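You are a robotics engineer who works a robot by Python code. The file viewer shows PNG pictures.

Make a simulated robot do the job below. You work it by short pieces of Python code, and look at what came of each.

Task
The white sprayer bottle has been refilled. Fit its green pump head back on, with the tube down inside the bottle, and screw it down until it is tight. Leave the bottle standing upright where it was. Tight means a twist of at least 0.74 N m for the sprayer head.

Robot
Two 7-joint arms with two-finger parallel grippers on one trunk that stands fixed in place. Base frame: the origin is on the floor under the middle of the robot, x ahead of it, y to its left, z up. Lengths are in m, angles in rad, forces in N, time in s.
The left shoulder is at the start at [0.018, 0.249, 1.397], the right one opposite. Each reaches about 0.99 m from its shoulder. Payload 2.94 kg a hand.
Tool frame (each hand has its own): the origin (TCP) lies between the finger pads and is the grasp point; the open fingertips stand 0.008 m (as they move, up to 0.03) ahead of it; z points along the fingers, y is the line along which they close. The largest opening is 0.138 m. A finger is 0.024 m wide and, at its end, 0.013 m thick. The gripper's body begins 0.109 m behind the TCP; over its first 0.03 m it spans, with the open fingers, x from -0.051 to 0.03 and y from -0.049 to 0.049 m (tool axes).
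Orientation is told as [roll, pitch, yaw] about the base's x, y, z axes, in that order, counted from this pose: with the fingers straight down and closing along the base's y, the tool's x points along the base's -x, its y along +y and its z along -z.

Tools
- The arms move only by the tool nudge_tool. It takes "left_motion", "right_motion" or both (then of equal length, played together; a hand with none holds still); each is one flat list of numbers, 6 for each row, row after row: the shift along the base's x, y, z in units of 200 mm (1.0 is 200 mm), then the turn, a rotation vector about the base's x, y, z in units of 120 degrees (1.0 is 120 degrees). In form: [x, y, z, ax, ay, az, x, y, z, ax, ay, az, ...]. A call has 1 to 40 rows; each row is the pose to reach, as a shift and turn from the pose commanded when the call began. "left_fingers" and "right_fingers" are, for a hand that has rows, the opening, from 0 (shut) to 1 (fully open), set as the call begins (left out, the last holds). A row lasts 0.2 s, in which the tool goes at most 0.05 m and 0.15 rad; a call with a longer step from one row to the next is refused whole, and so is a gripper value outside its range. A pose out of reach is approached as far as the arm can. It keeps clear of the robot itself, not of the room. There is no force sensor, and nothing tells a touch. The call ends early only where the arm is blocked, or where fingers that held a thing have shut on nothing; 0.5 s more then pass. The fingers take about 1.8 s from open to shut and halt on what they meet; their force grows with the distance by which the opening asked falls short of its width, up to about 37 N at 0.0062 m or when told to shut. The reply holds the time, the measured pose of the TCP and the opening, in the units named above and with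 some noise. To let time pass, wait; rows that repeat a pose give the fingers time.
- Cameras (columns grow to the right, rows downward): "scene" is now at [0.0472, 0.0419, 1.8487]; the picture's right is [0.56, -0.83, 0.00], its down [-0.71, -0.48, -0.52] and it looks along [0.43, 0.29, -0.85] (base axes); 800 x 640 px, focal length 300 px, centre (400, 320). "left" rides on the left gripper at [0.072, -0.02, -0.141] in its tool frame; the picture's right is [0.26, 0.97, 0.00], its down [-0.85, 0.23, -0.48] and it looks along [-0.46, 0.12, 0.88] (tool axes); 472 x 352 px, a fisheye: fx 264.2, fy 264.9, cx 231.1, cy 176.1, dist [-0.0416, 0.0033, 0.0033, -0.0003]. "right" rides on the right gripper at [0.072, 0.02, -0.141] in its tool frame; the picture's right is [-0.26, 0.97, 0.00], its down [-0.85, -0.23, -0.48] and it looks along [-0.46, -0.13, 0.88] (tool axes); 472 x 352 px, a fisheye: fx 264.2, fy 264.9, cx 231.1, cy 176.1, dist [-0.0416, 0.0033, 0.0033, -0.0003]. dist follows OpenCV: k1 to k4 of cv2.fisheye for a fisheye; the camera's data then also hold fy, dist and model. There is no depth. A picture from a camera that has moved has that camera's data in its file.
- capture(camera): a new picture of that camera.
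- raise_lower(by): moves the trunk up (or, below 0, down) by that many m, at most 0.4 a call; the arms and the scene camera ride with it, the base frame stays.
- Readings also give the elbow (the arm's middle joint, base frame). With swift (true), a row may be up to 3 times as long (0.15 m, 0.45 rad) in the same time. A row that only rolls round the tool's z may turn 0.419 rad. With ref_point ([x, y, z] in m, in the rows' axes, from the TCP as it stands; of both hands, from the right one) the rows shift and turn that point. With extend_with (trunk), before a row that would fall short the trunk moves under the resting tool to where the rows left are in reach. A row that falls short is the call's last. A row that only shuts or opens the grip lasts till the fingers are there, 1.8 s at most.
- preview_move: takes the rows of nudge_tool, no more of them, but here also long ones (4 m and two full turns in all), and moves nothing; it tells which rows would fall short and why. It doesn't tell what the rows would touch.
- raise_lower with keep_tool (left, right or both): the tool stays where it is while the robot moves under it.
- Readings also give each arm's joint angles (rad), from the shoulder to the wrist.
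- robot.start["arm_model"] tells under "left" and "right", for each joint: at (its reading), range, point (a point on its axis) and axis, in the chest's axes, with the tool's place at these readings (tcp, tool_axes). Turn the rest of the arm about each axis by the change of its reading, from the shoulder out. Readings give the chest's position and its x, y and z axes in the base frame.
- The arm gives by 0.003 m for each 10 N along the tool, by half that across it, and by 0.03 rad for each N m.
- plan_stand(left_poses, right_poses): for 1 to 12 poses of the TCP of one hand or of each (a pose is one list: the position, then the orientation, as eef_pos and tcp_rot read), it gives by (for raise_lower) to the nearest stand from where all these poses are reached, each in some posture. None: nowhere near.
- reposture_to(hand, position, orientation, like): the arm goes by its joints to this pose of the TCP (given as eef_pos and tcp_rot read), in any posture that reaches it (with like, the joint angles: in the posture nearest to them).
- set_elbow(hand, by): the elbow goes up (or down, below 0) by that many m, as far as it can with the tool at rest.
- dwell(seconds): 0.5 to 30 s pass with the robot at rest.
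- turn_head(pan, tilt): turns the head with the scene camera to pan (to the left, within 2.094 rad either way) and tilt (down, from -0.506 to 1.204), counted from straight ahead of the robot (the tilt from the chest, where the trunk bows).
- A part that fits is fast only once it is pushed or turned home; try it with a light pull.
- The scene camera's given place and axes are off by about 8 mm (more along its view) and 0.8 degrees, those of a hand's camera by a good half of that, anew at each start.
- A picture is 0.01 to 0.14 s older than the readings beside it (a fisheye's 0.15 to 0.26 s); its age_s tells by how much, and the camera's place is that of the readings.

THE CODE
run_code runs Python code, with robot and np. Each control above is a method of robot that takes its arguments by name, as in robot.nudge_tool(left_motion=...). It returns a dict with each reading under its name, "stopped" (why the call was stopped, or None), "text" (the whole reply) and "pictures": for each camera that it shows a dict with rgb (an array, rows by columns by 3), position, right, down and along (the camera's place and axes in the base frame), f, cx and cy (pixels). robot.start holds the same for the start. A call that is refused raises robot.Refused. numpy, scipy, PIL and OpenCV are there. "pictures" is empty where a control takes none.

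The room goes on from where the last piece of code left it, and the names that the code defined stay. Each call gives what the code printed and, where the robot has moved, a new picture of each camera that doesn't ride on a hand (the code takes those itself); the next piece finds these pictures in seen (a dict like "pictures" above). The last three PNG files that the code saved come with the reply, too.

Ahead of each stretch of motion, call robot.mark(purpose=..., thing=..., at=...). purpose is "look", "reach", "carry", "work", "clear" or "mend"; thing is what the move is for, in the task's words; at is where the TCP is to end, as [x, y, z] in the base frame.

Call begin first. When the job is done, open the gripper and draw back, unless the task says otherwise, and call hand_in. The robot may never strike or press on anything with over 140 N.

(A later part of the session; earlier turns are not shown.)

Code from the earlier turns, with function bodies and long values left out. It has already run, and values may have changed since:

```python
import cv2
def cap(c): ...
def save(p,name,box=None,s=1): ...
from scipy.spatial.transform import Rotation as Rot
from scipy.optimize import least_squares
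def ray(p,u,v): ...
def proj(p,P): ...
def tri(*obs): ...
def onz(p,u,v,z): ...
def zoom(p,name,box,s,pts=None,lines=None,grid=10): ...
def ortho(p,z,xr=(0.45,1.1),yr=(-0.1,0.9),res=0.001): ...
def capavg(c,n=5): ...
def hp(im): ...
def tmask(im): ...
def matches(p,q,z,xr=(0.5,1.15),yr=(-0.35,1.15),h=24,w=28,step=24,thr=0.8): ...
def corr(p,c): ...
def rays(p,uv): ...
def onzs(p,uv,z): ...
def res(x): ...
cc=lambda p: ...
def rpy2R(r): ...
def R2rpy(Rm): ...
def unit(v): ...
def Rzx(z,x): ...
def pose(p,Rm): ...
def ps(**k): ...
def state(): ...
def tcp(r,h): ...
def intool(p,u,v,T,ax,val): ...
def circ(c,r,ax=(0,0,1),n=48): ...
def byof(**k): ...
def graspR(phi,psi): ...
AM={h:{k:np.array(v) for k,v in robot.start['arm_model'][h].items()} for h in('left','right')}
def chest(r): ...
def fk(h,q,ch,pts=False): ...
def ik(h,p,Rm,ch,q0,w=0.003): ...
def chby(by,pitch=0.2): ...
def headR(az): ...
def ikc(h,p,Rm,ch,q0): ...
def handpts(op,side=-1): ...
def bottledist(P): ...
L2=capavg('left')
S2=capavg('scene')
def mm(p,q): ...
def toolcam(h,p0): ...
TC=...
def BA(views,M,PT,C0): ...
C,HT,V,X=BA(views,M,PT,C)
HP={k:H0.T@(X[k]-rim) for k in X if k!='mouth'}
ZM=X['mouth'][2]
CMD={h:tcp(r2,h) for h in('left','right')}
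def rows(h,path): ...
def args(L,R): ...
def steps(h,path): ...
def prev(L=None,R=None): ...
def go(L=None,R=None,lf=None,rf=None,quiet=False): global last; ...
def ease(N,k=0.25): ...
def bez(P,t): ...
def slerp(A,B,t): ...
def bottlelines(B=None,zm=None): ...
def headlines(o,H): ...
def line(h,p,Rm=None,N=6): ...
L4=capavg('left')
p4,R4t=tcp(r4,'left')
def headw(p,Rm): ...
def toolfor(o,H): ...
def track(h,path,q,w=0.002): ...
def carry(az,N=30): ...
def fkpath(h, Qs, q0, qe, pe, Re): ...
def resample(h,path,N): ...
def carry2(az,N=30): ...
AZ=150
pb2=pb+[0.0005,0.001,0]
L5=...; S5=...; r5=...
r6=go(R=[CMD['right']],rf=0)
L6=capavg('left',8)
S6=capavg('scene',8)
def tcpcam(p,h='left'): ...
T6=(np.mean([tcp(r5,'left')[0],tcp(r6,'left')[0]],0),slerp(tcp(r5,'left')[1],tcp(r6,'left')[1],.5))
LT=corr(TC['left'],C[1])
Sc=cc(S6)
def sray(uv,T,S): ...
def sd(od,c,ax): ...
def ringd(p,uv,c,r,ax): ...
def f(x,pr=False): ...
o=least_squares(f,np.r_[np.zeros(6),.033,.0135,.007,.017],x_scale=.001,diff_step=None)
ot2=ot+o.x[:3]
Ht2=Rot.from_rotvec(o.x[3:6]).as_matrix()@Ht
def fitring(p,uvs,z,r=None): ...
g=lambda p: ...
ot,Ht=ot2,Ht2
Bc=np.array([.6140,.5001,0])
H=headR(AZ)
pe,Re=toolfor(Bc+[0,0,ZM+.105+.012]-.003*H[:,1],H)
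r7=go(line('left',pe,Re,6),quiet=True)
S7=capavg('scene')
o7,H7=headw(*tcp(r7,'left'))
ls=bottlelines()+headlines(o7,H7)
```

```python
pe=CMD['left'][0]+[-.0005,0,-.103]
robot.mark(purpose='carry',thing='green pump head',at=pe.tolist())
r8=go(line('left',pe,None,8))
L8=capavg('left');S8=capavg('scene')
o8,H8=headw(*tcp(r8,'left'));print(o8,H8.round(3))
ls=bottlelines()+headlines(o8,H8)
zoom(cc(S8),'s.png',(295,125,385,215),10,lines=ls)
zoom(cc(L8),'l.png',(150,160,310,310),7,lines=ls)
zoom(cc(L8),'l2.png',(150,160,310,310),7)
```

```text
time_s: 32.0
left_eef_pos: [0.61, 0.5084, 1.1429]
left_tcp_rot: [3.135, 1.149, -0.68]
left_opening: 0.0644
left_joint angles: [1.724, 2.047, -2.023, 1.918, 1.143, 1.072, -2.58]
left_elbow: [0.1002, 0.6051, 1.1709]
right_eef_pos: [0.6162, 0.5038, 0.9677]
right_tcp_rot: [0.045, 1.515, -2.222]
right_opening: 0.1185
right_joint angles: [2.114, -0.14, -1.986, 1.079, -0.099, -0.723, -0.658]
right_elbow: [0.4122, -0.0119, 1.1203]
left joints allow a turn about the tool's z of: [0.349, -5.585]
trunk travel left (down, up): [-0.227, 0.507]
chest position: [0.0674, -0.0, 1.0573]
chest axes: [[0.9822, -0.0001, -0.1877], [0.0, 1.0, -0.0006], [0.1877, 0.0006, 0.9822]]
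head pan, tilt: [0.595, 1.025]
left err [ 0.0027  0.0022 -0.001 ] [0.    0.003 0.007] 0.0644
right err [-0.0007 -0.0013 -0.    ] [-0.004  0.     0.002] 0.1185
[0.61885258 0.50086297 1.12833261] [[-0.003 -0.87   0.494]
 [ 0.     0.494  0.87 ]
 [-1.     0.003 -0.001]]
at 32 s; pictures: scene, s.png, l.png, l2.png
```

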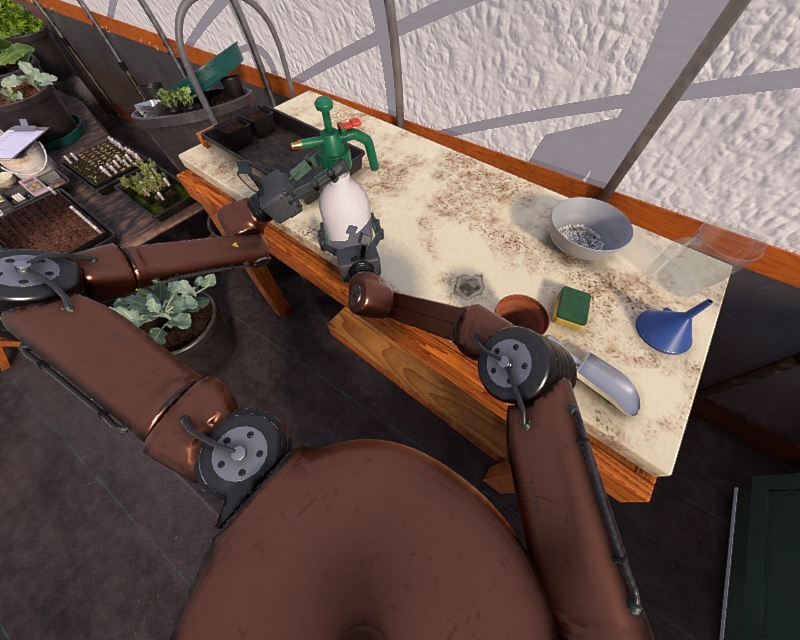

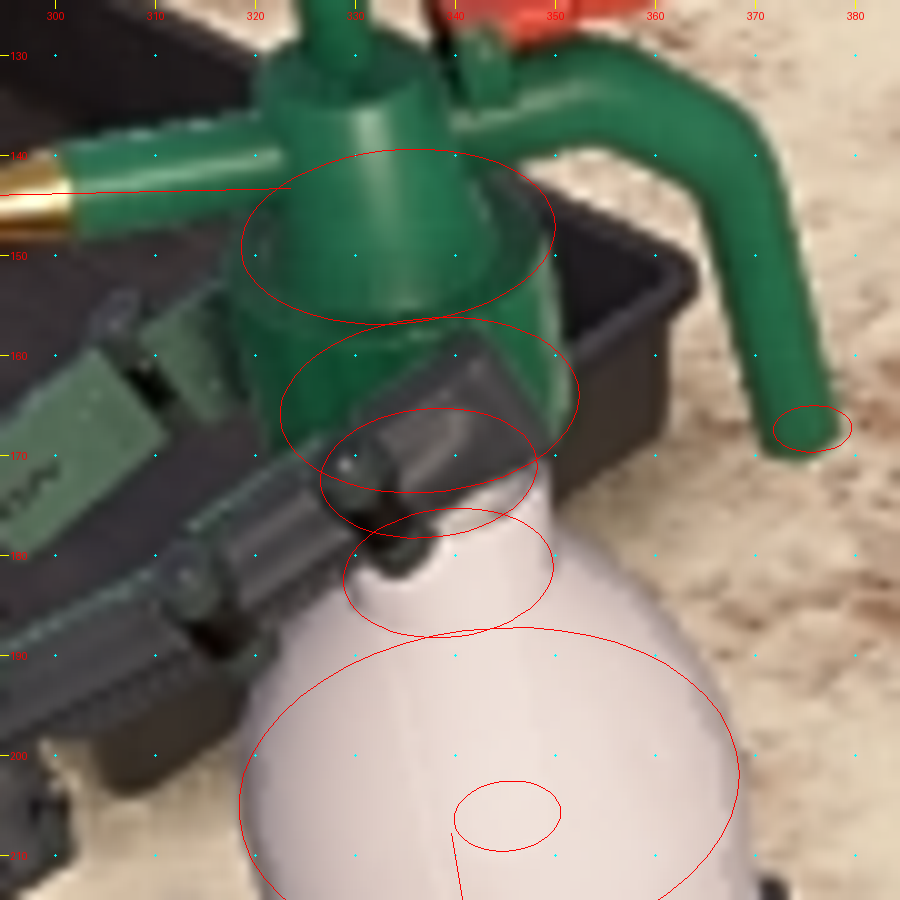

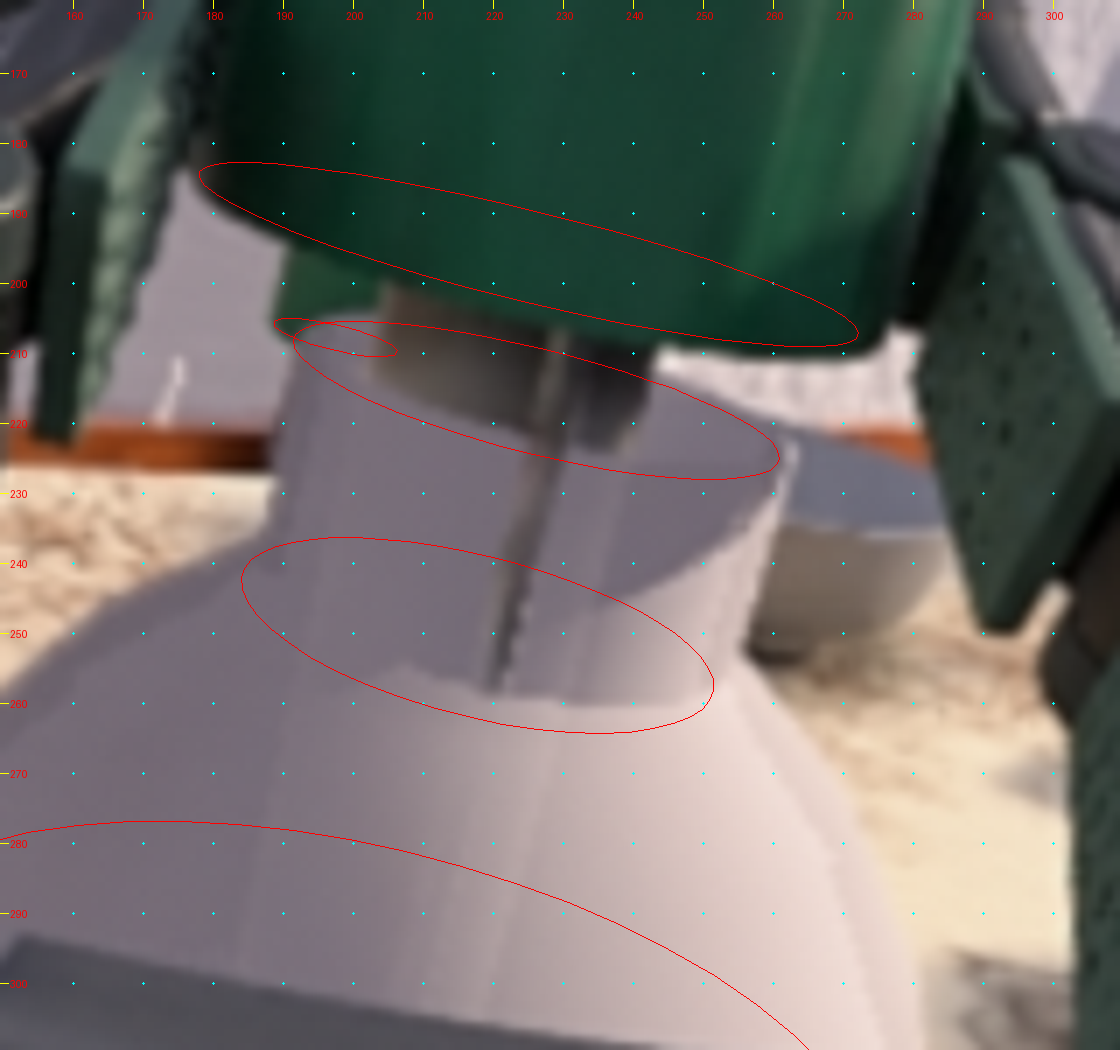

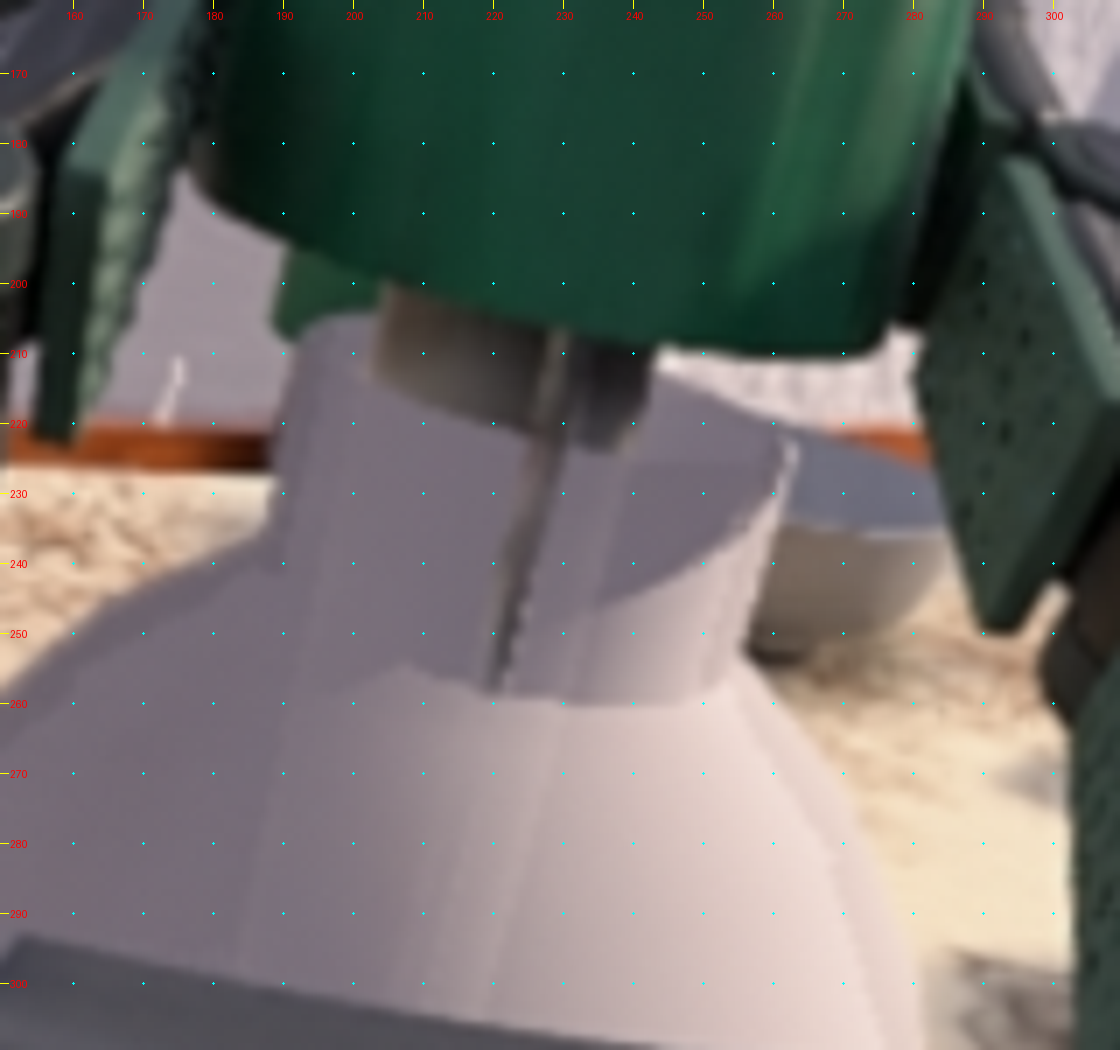

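```python
def enh(p,lo,hi):
    q=dict(p);q['rgb']=np.clip((p['rgb']-lo)*255/(hi-lo),0,255);return q
L8=capavg('left',12);S8=capavg('scene',12)
zoom(enh(L8,40,190),'l.png',(180,190,275,285),11)
zoom(enh(S7,90,250),'s.png',(315,145,360,210),15,grid=5)
zoom(enh(S8,0,240),'s2.png',(310,140,365,205),15,grid=5)
```

```text
at 32 s; pictures: l.png, s.png, s2.png
```

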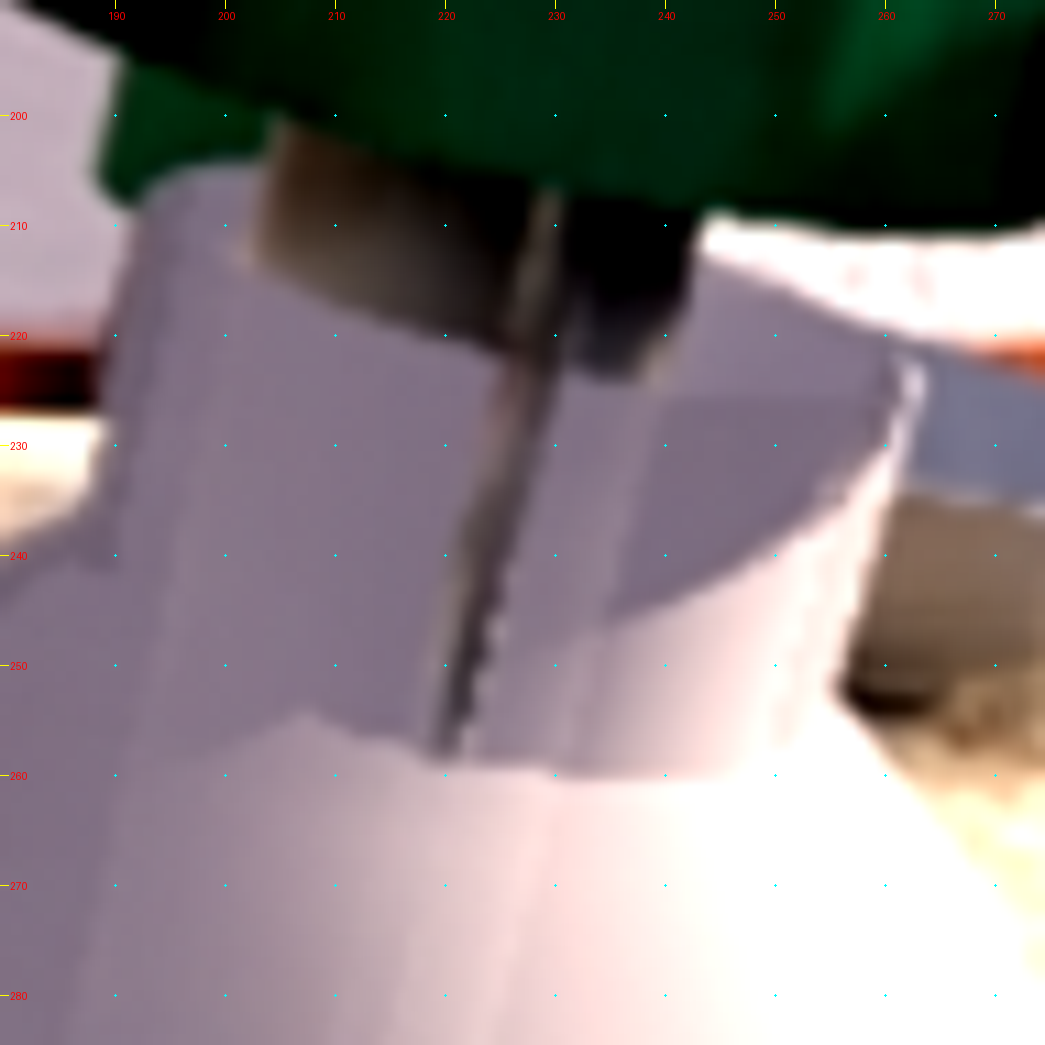

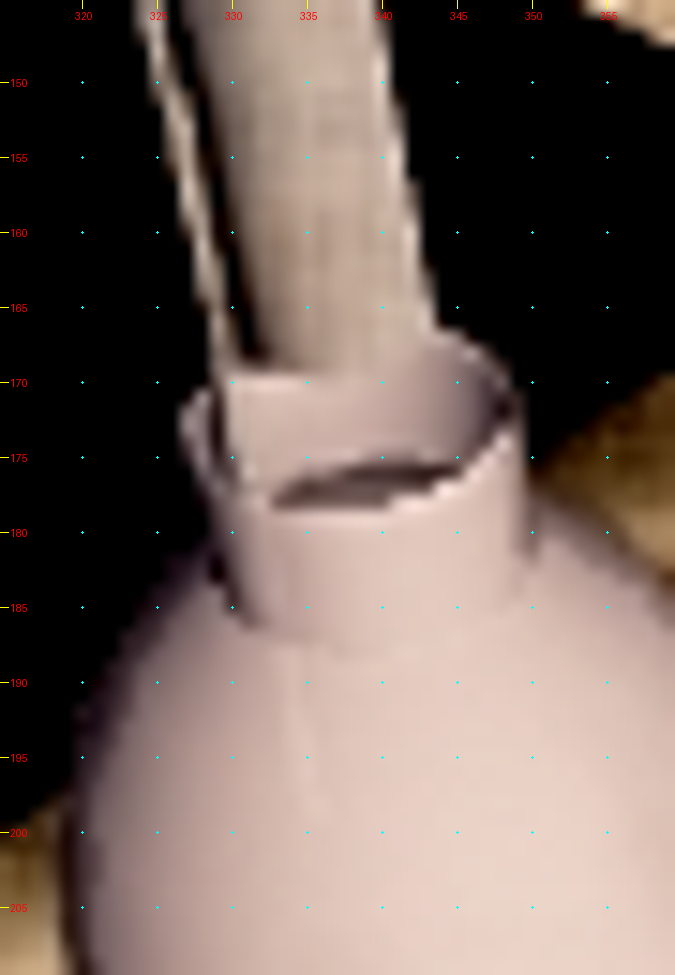

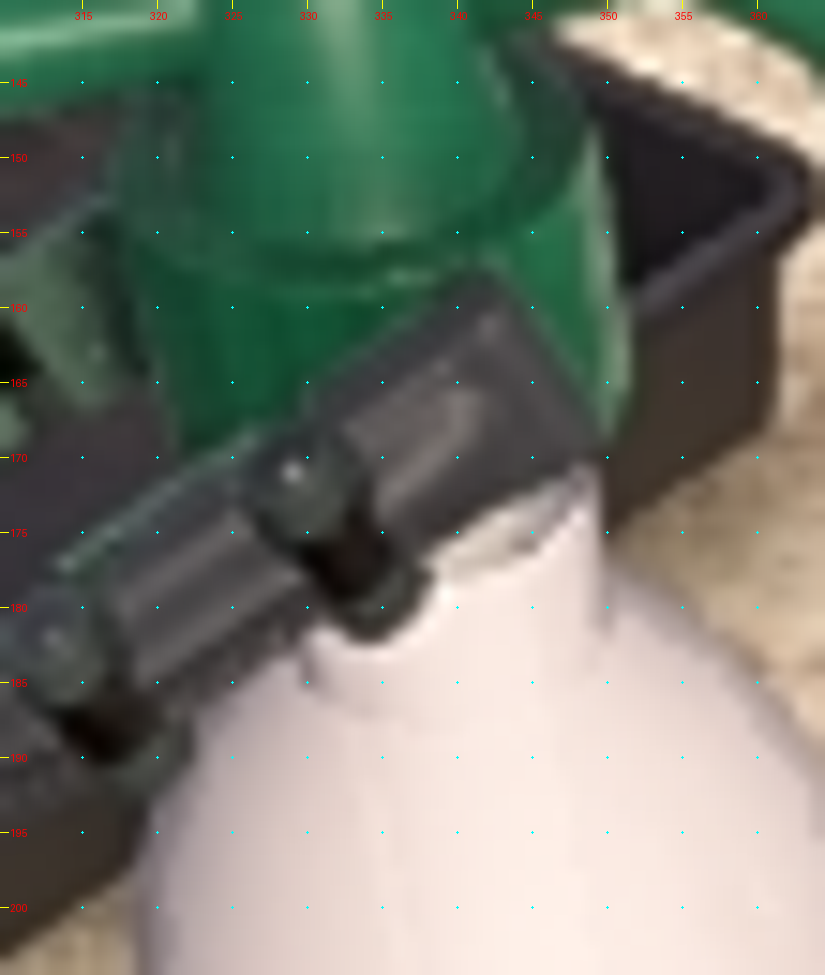

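```python
p0,R0_=CMD['left'];d=np.array([-.0025,-.0033,0])
path=[(p0+d*f+[0,0,-z],R0_) for f,z in[(.6,.002),(1,.005),(1,.009),(1,.013),(1,.017),(1,.020)]]
robot.mark(purpose='work',thing='green pump head',at=path[-1][0].tolist())
r9=go(path,quiet=True)
def look(r):
    global Lx,Sx
    Lx=capavg('left');Sx=capavg('scene')
    o,H=headw(*tcp(r,'left'));print('rim',o.round(4),H[:,0].round(3))
    zoom(cc(Sx),'s.png',(280,95,400,225),8)
    zoom(cc(Lx),'l.png',(130,0,340,300),3.5)
look(r9)
```

```text
left err [ 0.0027  0.0002 -0.0011] [-0.001  0.001  0.004] 0.0644
right err [-0.0007 -0.0013 -0.    ] [-0.004  0.     0.002] 0.1185
rim [0.6164 0.4955 1.1083] [-0.001 -0.001 -1.   ]
at 34 s; pictures: scene, s.png, l.png
```

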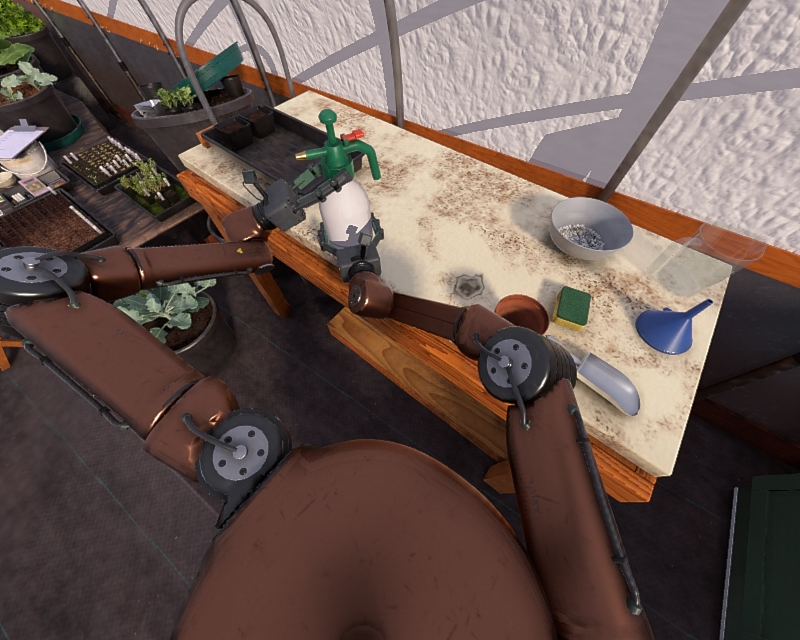

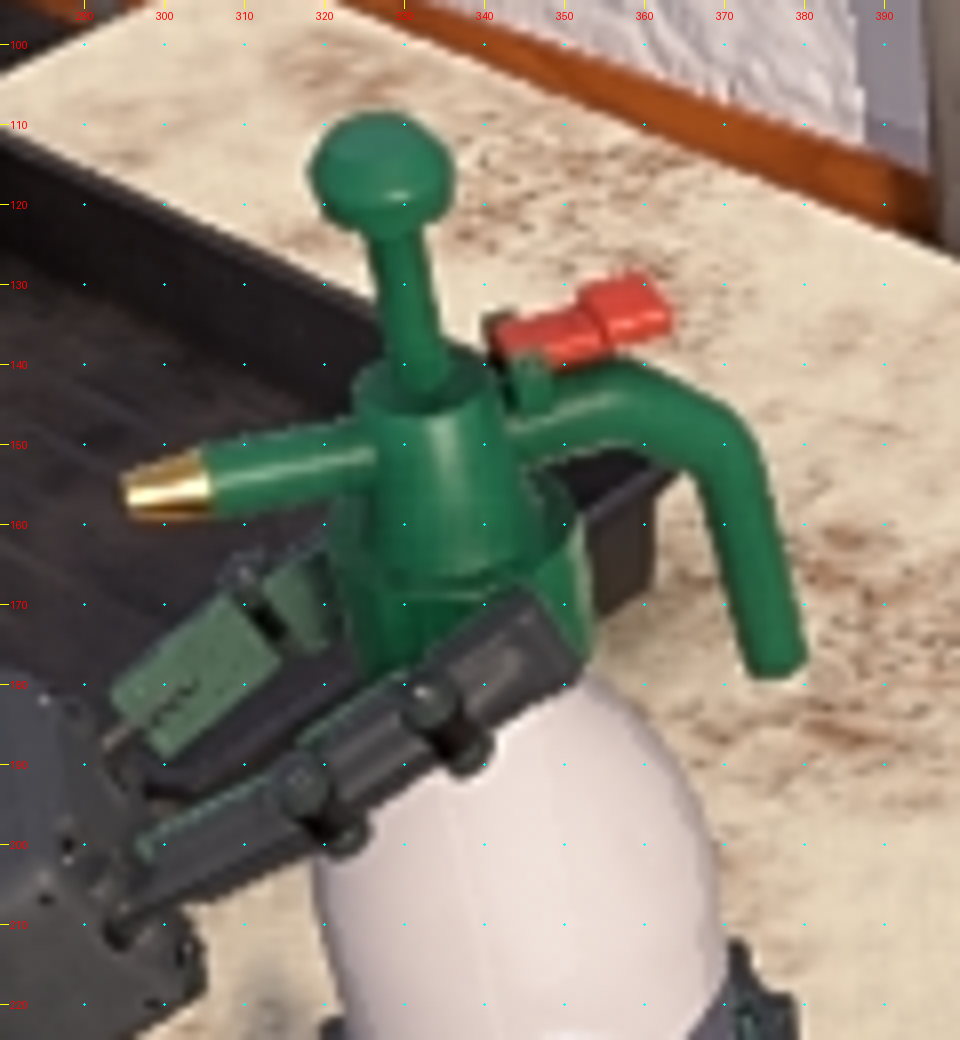

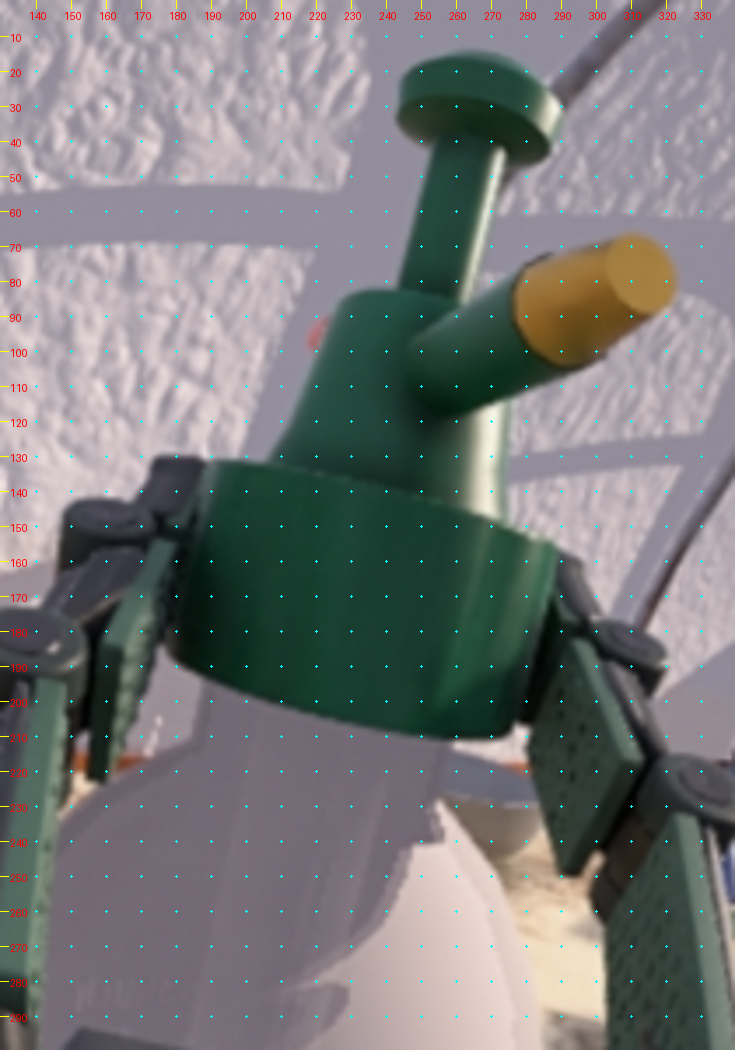

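```python
L9=Lx
p0,R0_=CMD['left']
path=[(p0+np.array([.0003,.0005,-.006])*f,R0_) for f in(.33,.66,1)]
robot.mark(purpose='work',thing='green pump head',at=path[-1][0].tolist())
r10=go(path,quiet=True);look(r10)
```

```text
left err [ 0.0037 -0.0002 -0.0017] [ 0.    -0.001  0.006] 0.0644
right err [-0.0004 -0.0017 -0.0002] [-0.003 -0.004 -0.001] 0.1185
rim [0.6177 0.4957 1.1017] [ 0.001  0.    -1.   ]
at 36 s; pictures: scene, s.png, l.png
```

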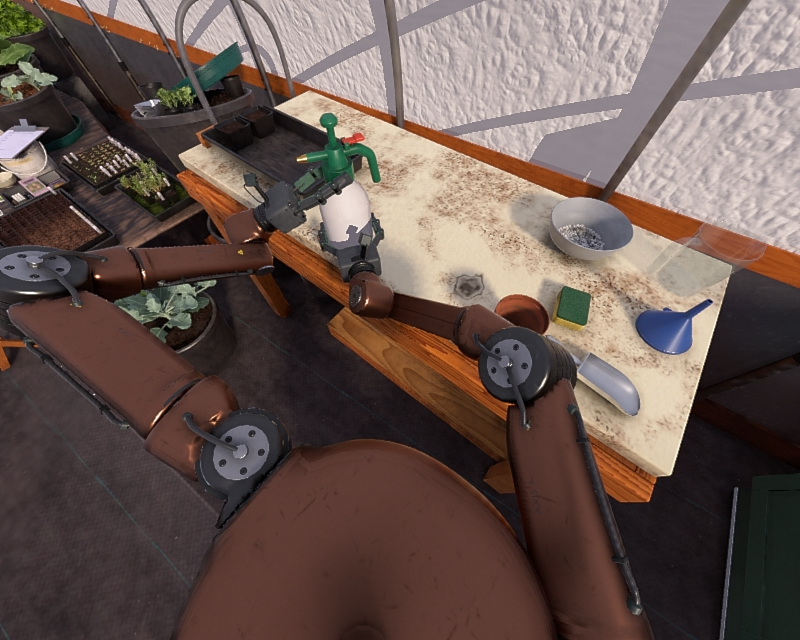

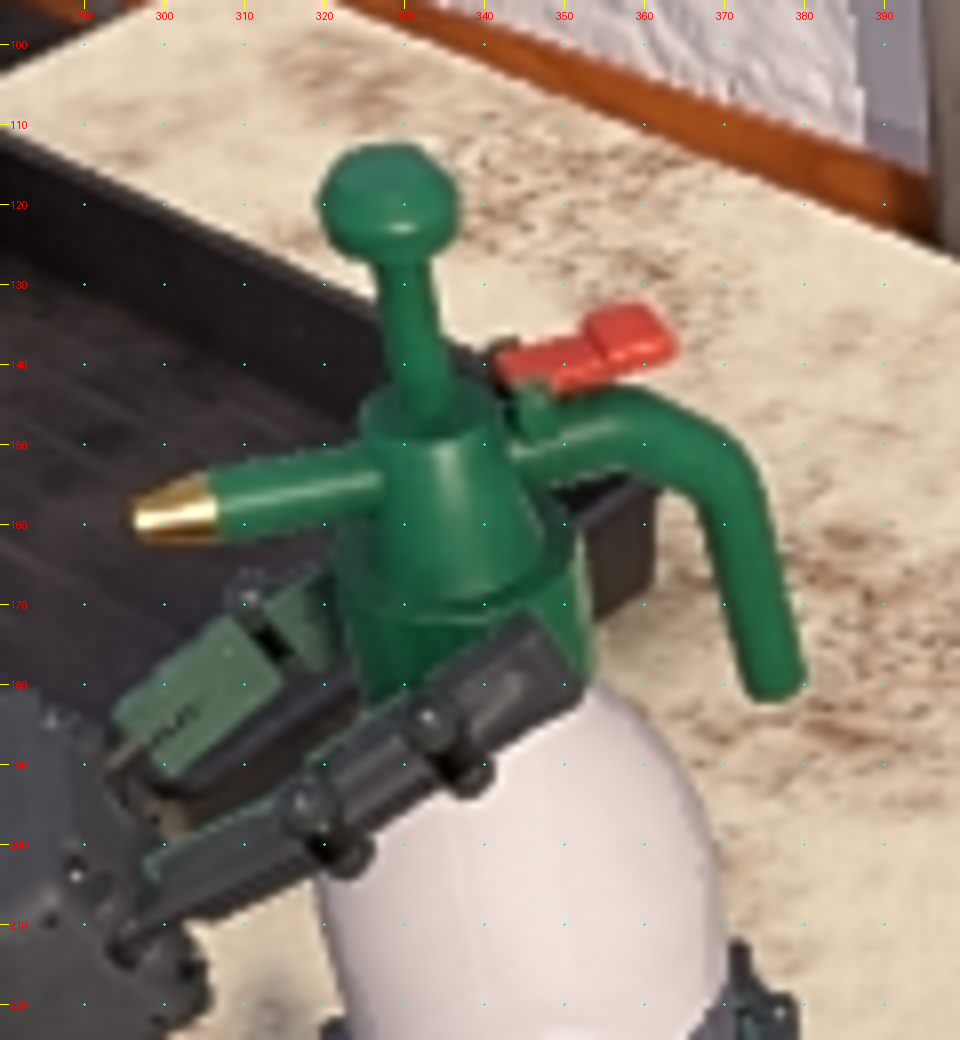

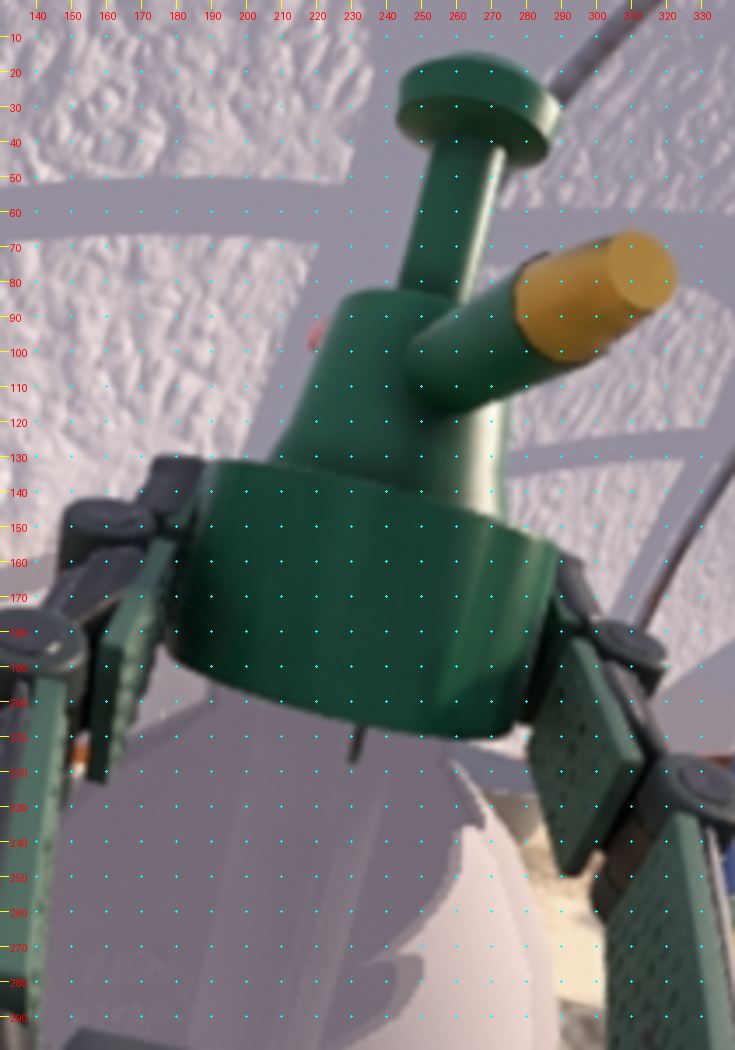

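```python
L10=Lx;S10=Sx
p0,R0_=CMD['left'];oc=headw(p0,R0_)[0]
def turn(p0,R0_,oc,ang,d=(0,0,0)):
    Z=Rot.from_rotvec([0,0,ang]).as_matrix();return (oc+Z@(p0-oc)+np.array(d),Z@R0_)
path=[turn(p0,R0_,oc,-np.radians(25)*t,np.array([-.0015,.0008,-.004])*min(1,.3+1.5*t)) for t in ease(6)]
t=robot.preview_move(**args(path,None))['text'];print(t)
if t.startswith('every'):
    robot.mark(purpose='work',thing='green pump head',at=path[-1][0].tolist())
    r11=go(path);look(r11)
```

```text
every row is in reach
time_s: 40.5
left_eef_pos: [0.6102, 0.5067, 1.1161]
left_tcp_rot: [3.135, 1.148, -1.119]
left_opening: 0.0644
left_joint angles: [1.695, 1.756, -2.166, 1.459, 0.942, 1.613, -2.243]
left_elbow: [0.1988, 0.5971, 1.1543]
right_eef_pos: [0.6163, 0.5036, 0.9676]
right_tcp_rot: [0.101, 1.509, -2.168]
right_opening: 0.1185
right_joint angles: [2.119, -0.14, -1.988, 1.08, -0.087, -0.719, -0.667]
right_elbow: [0.411, -0.011, 1.1232]
left joints allow a turn about the tool's z of: [0.698, -5.236]
trunk travel left (down, up): [-0.227, 0.507]
chest position: [0.0671, -0.0004, 1.0567]
chest axes: [[0.9822, 0.0002, -0.1879], [-0.0003, 1.0, -0.0001], [0.1879, 0.0002, 0.9822]]
head pan, tilt: [0.595, 1.025]
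left err [ 0.0026 -0.0005  0.0022] [0.001 0.002 0.005] 0.0644
right err [-0.0006 -0.0015 -0.0001] [-0.011  0.001  0.   ] 0.1185
rim [0.615  0.4961 1.1015] [-0.002  0.001 -1.   ]
at 42 s; pictures: scene, s.png, l.png
```

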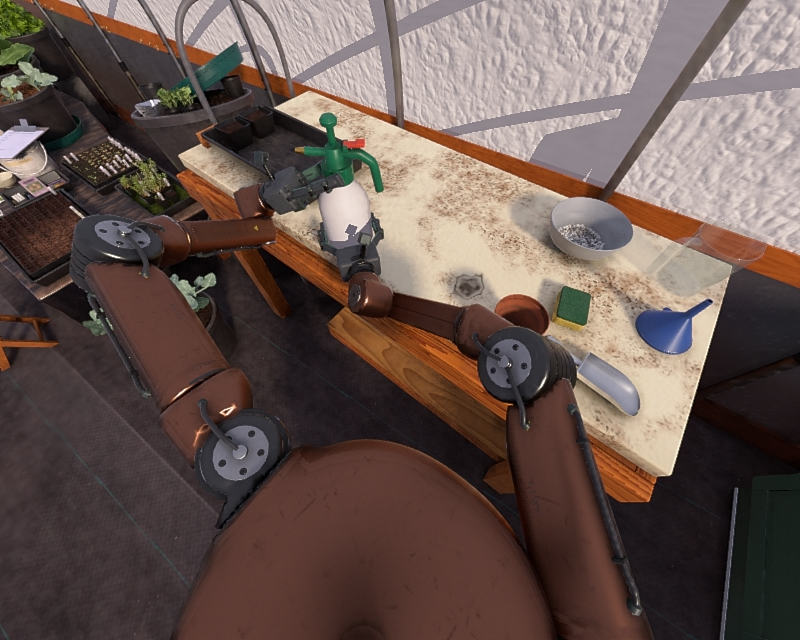

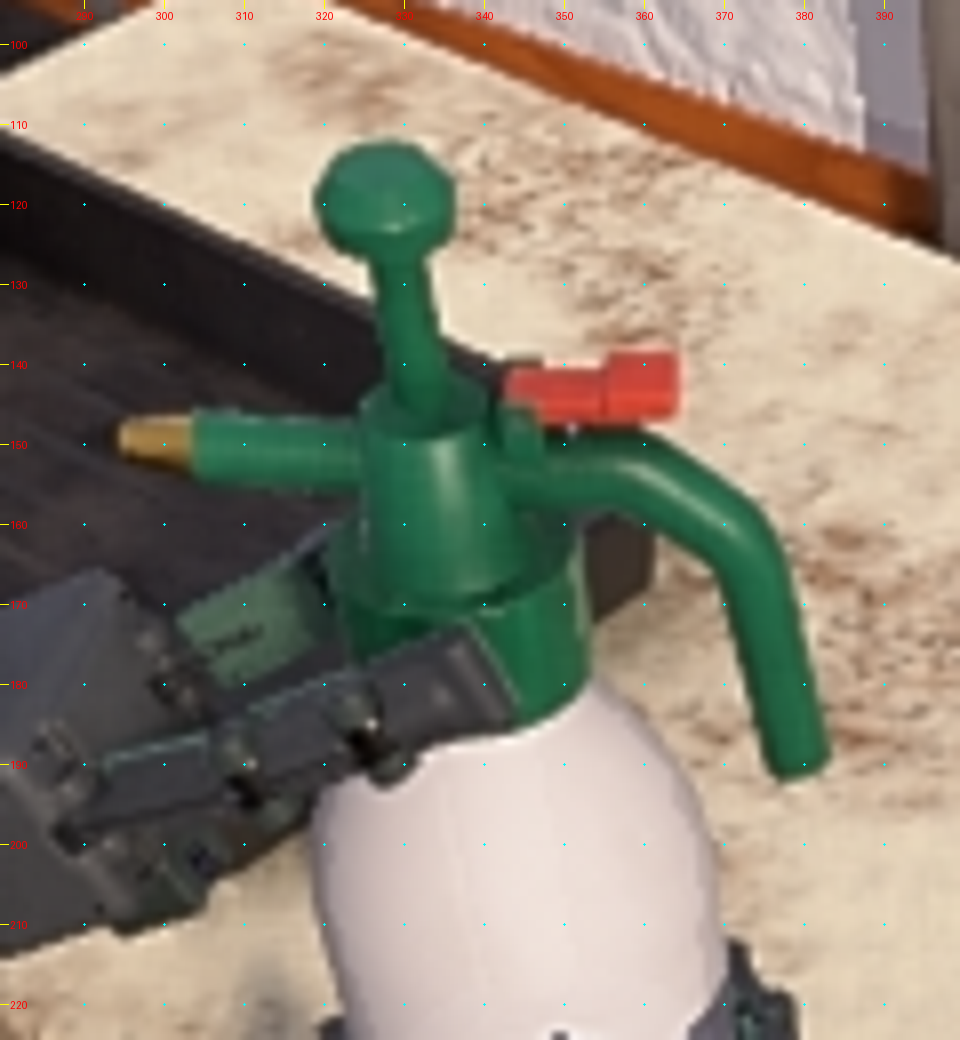

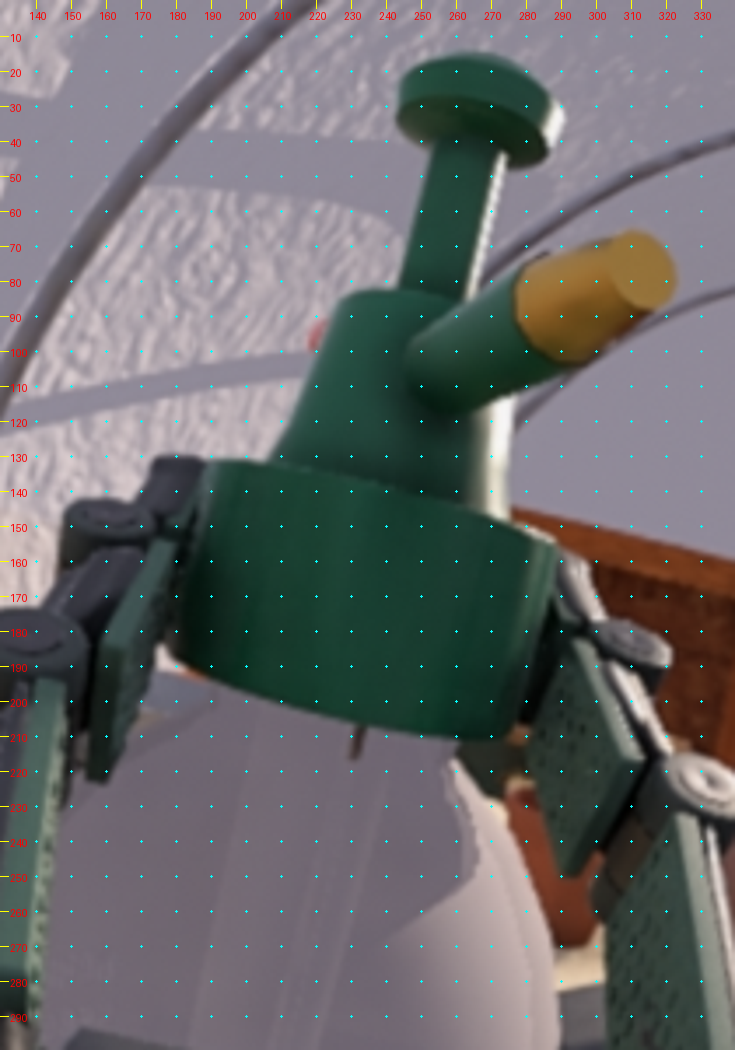

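```python
L11,S11=Lx,Sx
o11,H11=headw(*tcp(r11,'left'));Sc=cc(S11)
def inplane(p,u,v,o,H,off=0):
    oo,d=ray(p,u,v);t=((o-oo)@H[:,2]+off)/(d@H[:,2]);return (H.T@(oo+t*d-o)).round(4)
oB=np.array([.6142,.4990,o11[2]])
for nm,uv in dict(knobtop=(327,117),trig=(364,141.5),noz=(294.5,149),h1=(359,153),h2=(373.5,162.5),hend=(379.5,189.5),hout=(383.3,189)).items(): print(nm,inplane(Sc,*uv,oB,H11))
sph=np.array([[-.1186,0,.02],[-.1,0,.009],[-.085,0,.009],[-.06,0,.02],[-.04,0,.025],[-.017,0,.038],[-.055,.035,.009],[-.059,.055,.009],[-.063,.075,.008],[-.05,-.035,.01],[-.05,-.055,.01],[-.03,-.08,.01],[0,-.085,.01],[.025,-.088,.01],[-.075,-.055,.013],[-.07,-.035,.01]])
def headsph(az,z):
    H=headR(az);return np.array([oB[0],oB[1],z])+np.outer(sph[:,0],H[:,0])+np.outer(sph[:,1],H[:,1]),sph[:,2]
HPo=np.vstack([handpts(.138),[[x,y,-.109] for x in np.linspace(-.051,.03,5) for y in np.linspace(-.049,.049,5)]])
def hdist(p,Rm,az,z,pts=HPo):
    c,r=headsph(az,z);P=p+pts@Rm.T;return (np.linalg.norm(P[:,None]-c,axis=2)-r).min(0)
# fast FK
def mkfk(h):
    m=AM[h];K=[];
    for ax in m['axis']:
        x,y,z=unit(ax);k=np.array([[0,-z,y],[z,0,-x],[-y,x,0]]);K.append((k,k@k))
    I=np.eye(3);TA=m['tool_axes'].T
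    def f(q,ch):
        Rm=I;t=np.zeros(3);d=q-m['at'];s=np.sin(d);c=1-np.cos(d)
        for i in range(7):
            Ri=I+s[i]*K[i][0]+c[i]*K[i][1];t=t+Rm@(m['point'][i]-Ri@m['point'][i]);Rm=Rm@Ri
        return ch[0]+ch[1]@(Rm@m['tcp']+t),ch[1]@Rm@TA
    return f
ffk=mkfk('left');ch=chest(r11);q11=np.array(r11['left_joint angles'])
def topR(az): A=np.radians(az);return Rzx([0,0,-1],[np.cos(A),np.sin(A),0])
ptop=np.array([oB[0],oB[1],1.205])
AZT=50
qe,e=ikc('left',ptop,topR(AZT),ch,np.array([2.6,1.29,-2.12,1.09,2.18,-1.88,-2.0]));print(qe.round(2),e)
from scipy.special import comb
ts=np.linspace(0,1,26);Bm=np.array([[comb(6,k)*t**k*(1-t)**(6-k) for k in range(7)] for t in ts])
lo,hi=AM['left']['range'].T
def cost(x):
    Q=Bm@np.vstack([q11,x.reshape(5,7),qe]);F=[ffk(q,ch) for q in Q];P=np.array([f[0] for f in F]);Rs=np.array([f[1] for f in F])
    r=[np.diff(Q,axis=0).ravel()*.6,np.diff(P,axis=0).ravel()*14,np.diff(Rs,axis=0).ravel()*.5,3*np.maximum(0,.2-np.minimum(Q-lo,hi-Q))[:-2].ravel()]
    for t,(p,Rm) in zip(ts,F):
        r.append(25*np.maximum(0,.028-hdist(p,Rm,125,oB[2])));r.append([25*max(0,1.116+min(t*.3,.085)-p[2])])
    return np.concatenate(r)
x0=np.array([q11+(qe-q11)*k/6 for k in range(1,6)]);x0[:,3]+=[.4,.8,1,.8,.4];x0[:,2]+=[.2,.4,.5,.4,.2]
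o=least_squares(cost,x0.ravel(),max_nfev=40);CP=np.vstack([q11,o.x.reshape(5,7),qe])
for t in ts[::2]:
    q=bez(CP,t);p,Rm,P=fk('left',q,ch,True);print(q.round(2),p.round(3),Rm[:,2].round(2),P[3].round(2),hdist(p,Rm,125,oB[2]).min().round(3))
```

```text
knobtop [-0.1228  0.0005  0.    ]
trig [-0.0774 -0.0639  0.    ]
noz [-0.064   0.0788 -0.    ]
h1 [-0.0543 -0.0512  0.    ]
h2 [-0.0337 -0.0795  0.    ]
hend [ 0.0311 -0.0884 -0.    ]
hout [ 0.0299 -0.0972 -0.    ]
[ 2.61  1.28 -2.13  1.06  2.18 -1.91 -2.1 ] 0.0001402326016727784
[ 1.7   1.76 -2.17  1.46  0.94  1.61 -2.24] [0.609 0.504 1.119] [ 0.4  -0.82  0.41] [0.2  0.6  1.16] 0.029
[ 1.82  1.6  -2.25  1.9   1.6   1.62 -2.17] [0.662 0.433 1.132] [ 0.52 -0.38  0.76] [0.26 0.57 1.17] 0.015
[ 2.16  1.52 -2.29  1.93  1.95  1.11 -2.14] [0.767 0.356 1.178] [ 0.75 -0.4   0.54] [0.28 0.55 1.22] 0.017
[ 2.39  1.49 -2.26  1.79  2.2   0.54 -2.24] [0.831 0.343 1.227] [ 0.88 -0.4   0.24] [0.27 0.53 1.26] 0.034
[ 2.45  1.48 -2.16  1.62  2.41  0.08 -2.43] [0.852 0.367 1.243] [ 0.92 -0.38  0.01] [0.26 0.52 1.27] 0.038
[ 2.36  1.51 -1.99  1.47  2.57 -0.25 -2.63] [0.85  0.388 1.233] [ 0.89 -0.43 -0.14] [0.27 0.53 1.26] 0.024
[ 2.22  1.53 -1.79  1.35  2.63 -0.52 -2.77] [0.836 0.407 1.224] [ 0.83 -0.51 -0.22] [0.27 0.54 1.24] 0.034
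[ 2.12  1.55 -1.61  1.25  2.58 -0.77 -2.81] [0.812 0.426 1.226] [ 0.77 -0.57 -0.3 ] [0.27 0.55 1.23] 0.027
[ 2.13  1.54 -1.51  1.16  2.45 -1.05 -2.76] [0.781 0.444 1.23 ] [ 0.68 -0.57 -0.45] [0.27 0.54 1.23] 0.039
[ 2.23  1.48 -1.55  1.08  2.3  -1.34 -2.64] [0.747 0.462 1.226] [ 0.57 -0.48 -0.67] [0.28 0.53 1.25] 0.028
[ 2.39  1.39 -1.74  1.    2.19 -1.6  -2.53] [0.71  0.479 1.222] [ 0.4  -0.3  -0.87] [0.29 0.5  1.29] 0.043
[ 2.54  1.28 -2.01  0.96  2.17 -1.76 -2.42] [0.672 0.492 1.22 ] [ 0.21 -0.09 -0.97] [0.3  0.46 1.32] 0.026
[ 2.61  1.24 -2.18  1.    2.2  -1.85 -2.26] [0.636 0.499 1.208] [ 0.05  0.01 -1.  ] [0.29 0.45 1.33] 0.026
at 42 s; pictures: none, as the robot has not moved
```

```python
pS=ffk(q11,ch)[0]
def over(q7e,q5e=2.18):
    qe_=qe.copy();qe_[6]=q7e;Qs=[];q=q11.copy()
    for t in np.linspace(0,1,61)[1:]:
        pt=bez([pS,pS+[-.03,.04,.09],[.56,.52,1.215],ptop],t)
        qt=q11+(qe_-q11)*t
        def f(q):
            p,Rm=ffk(q,ch)
            return np.r_[(p-pt)*30,(q-qt)*[.12,.02,.2,.0,1,3,.25],Rm[2,1]*.6,1*np.maximum(0,.25-np.minimum(q-lo,hi-q))[[0,1,2,3,6]]]
        q=least_squares(f,q).x;Qs.append((t,q))
    return Qs
for q7e in(-2.6,):
    Qs=over(q7e)
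    for t,q in Qs[2::3]:
        p,Rm,P=fk('left',q,ch,True);print(q.round(2),p.round(3),Rm[:,2].round(2),round(Rm[2,1],2),P[3].round(2),hdist(p,Rm,125,oB[2]).min().round(3))
    Re=ffk(Qs[-1][1],ch)[1];AZT=np.degrees(np.arctan2(Re[1,0],Re[0,0]));print(AZT)
    PL=resample('left',fkpath('left',Qs,q11,Qs[-1][1],ptop,topR(AZT)),26)
    print([round(hdist(p,Rm,125,oB[2]).min(),3) for p,Rm in PL])
    prev(PL)
```

```text
[ 1.74  1.87 -2.16  1.63  1.    1.44 -2.33] [0.605 0.509 1.132] [ 0.52 -0.73  0.44] 0.01 [0.16 0.6  1.16] 0.029
[ 1.79  1.98 -2.14  1.78  1.06  1.26 -2.42] [0.6   0.514 1.144] [ 0.62 -0.64  0.45] 0.03 [0.12 0.6  1.17] 0.033
[ 1.84  2.08 -2.12  1.91  1.11  1.08 -2.51] [0.596 0.518 1.155] [ 0.71 -0.56  0.43] 0.04 [0.08 0.6  1.16] 0.036
[ 1.87  2.17 -2.08  2.01  1.17  0.91 -2.58] [0.593 0.521 1.164] [ 0.78 -0.49  0.4 ] 0.05 [0.05 0.6  1.16] 0.039
[ 1.91  2.24 -2.03  2.09  1.23  0.73 -2.64] [0.589 0.523 1.172] [ 0.83 -0.42  0.36] 0.06 [0.03 0.6  1.15] 0.037
[ 1.95  2.3  -1.98  2.16  1.29  0.56 -2.69] [0.587 0.524 1.18 ] [ 0.88 -0.37  0.31] 0.06 [0.01 0.59 1.14] 0.034
[ 1.97  2.35 -1.91  2.21  1.35  0.38 -2.73] [0.584 0.525 1.186] [ 0.92 -0.32  0.23] 0.06 [-0.01  0.59  1.14] 0.031
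[ 1.99  2.38 -1.83  2.24  1.41  0.2  -2.75] [0.582 0.525 1.191] [ 0.95 -0.29  0.16] 0.06 [-0.02  0.59  1.14] 0.031
[ 2.01  2.39 -1.75  2.26  1.47  0.03 -2.76] [0.581 0.525 1.196] [ 0.96 -0.25  0.07] 0.07 [-0.02  0.58  1.14] 0.031
[ 2.04  2.39 -1.68  2.26  1.53 -0.15 -2.76] [0.58  0.524 1.2  ] [ 0.97 -0.23 -0.02] 0.08 [-0.02  0.59  1.13] 0.031
[ 2.1   2.38 -1.64  2.25  1.59 -0.33 -2.76] [0.58  0.523 1.203] [ 0.97 -0.21 -0.11] 0.09 [-0.01  0.59  1.13] 0.031
[ 2.18  2.35 -1.62  2.22  1.65 -0.5  -2.77] [0.58  0.521 1.205] [ 0.96 -0.2  -0.19] 0.11 [-0.    0.59  1.13] 0.03
[ 2.29  2.31 -1.64  2.18  1.7  -0.68 -2.78] [0.582 0.519 1.207] [ 0.94 -0.21 -0.27] 0.13 [0.02 0.6  1.12] 0.029
[ 2.36  2.25 -1.63  2.11  1.76 -0.86 -2.78] [0.584 0.517 1.208] [ 0.9  -0.21 -0.38] 0.14 [0.04 0.6  1.13] 0.029
[ 2.44  2.17 -1.65  2.03  1.81 -1.03 -2.78] [0.586 0.514 1.209] [ 0.85 -0.22 -0.49] 0.16 [0.07 0.61 1.14] 0.029
[ 2.55  2.07 -1.71  1.92  1.87 -1.21 -2.78] [0.59  0.511 1.209] [ 0.77 -0.22 -0.6 ] 0.17 [0.1  0.6  1.16] 0.028
[ 2.72  1.95 -1.87  1.78  1.92 -1.39 -2.78] [0.595 0.508 1.208] [ 0.65 -0.21 -0.73] 0.18 [0.13 0.59 1.2 ] 0.026
[ 2.74  1.75 -1.95  1.6   2.   -1.57 -2.76] [0.6   0.505 1.207] [ 0.47 -0.15 -0.87] 0.15 [0.17 0.57 1.25] 0.025
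[ 2.75  1.48 -2.13  1.34  2.1  -1.74 -2.65] [0.607 0.502 1.206] [ 0.2  -0.02 -0.98] 0.06 [0.23 0.51 1.31] 0.022
[ 2.61  1.28 -2.13  1.06  2.18 -1.91 -2.6 ] [0.614 0.499 1.205] [ 0.  0. -1.] 0.0 [0.28 0.46 1.33] 0.013
21.18814586580364
[np.float64(0.029), np.float64(0.029), np.float64(0.03), np.float64(0.032), np.float64(0.033), np.float64(0.036), np.float64(0.038), np.float64(0.035), np.float64(0.032), np.float64(0.032), np.float64(0.031), np.float64(0.03), np.float64(0.029), np.float64(0.028), np.float64(0.028), np.float64(0.027), np.float64(0.026), np.float64(0.026), np.float64(0.025), np.float64(0.025), np.float64(0.024), np.float64(0.022), np.float64(0.018), np.float64(0.014), np.float64(0.013), np.float64(0.013)]
steps (np.float64(0.0112), 0.124) None
every row is in reach
at 45 s; pictures: scene
```

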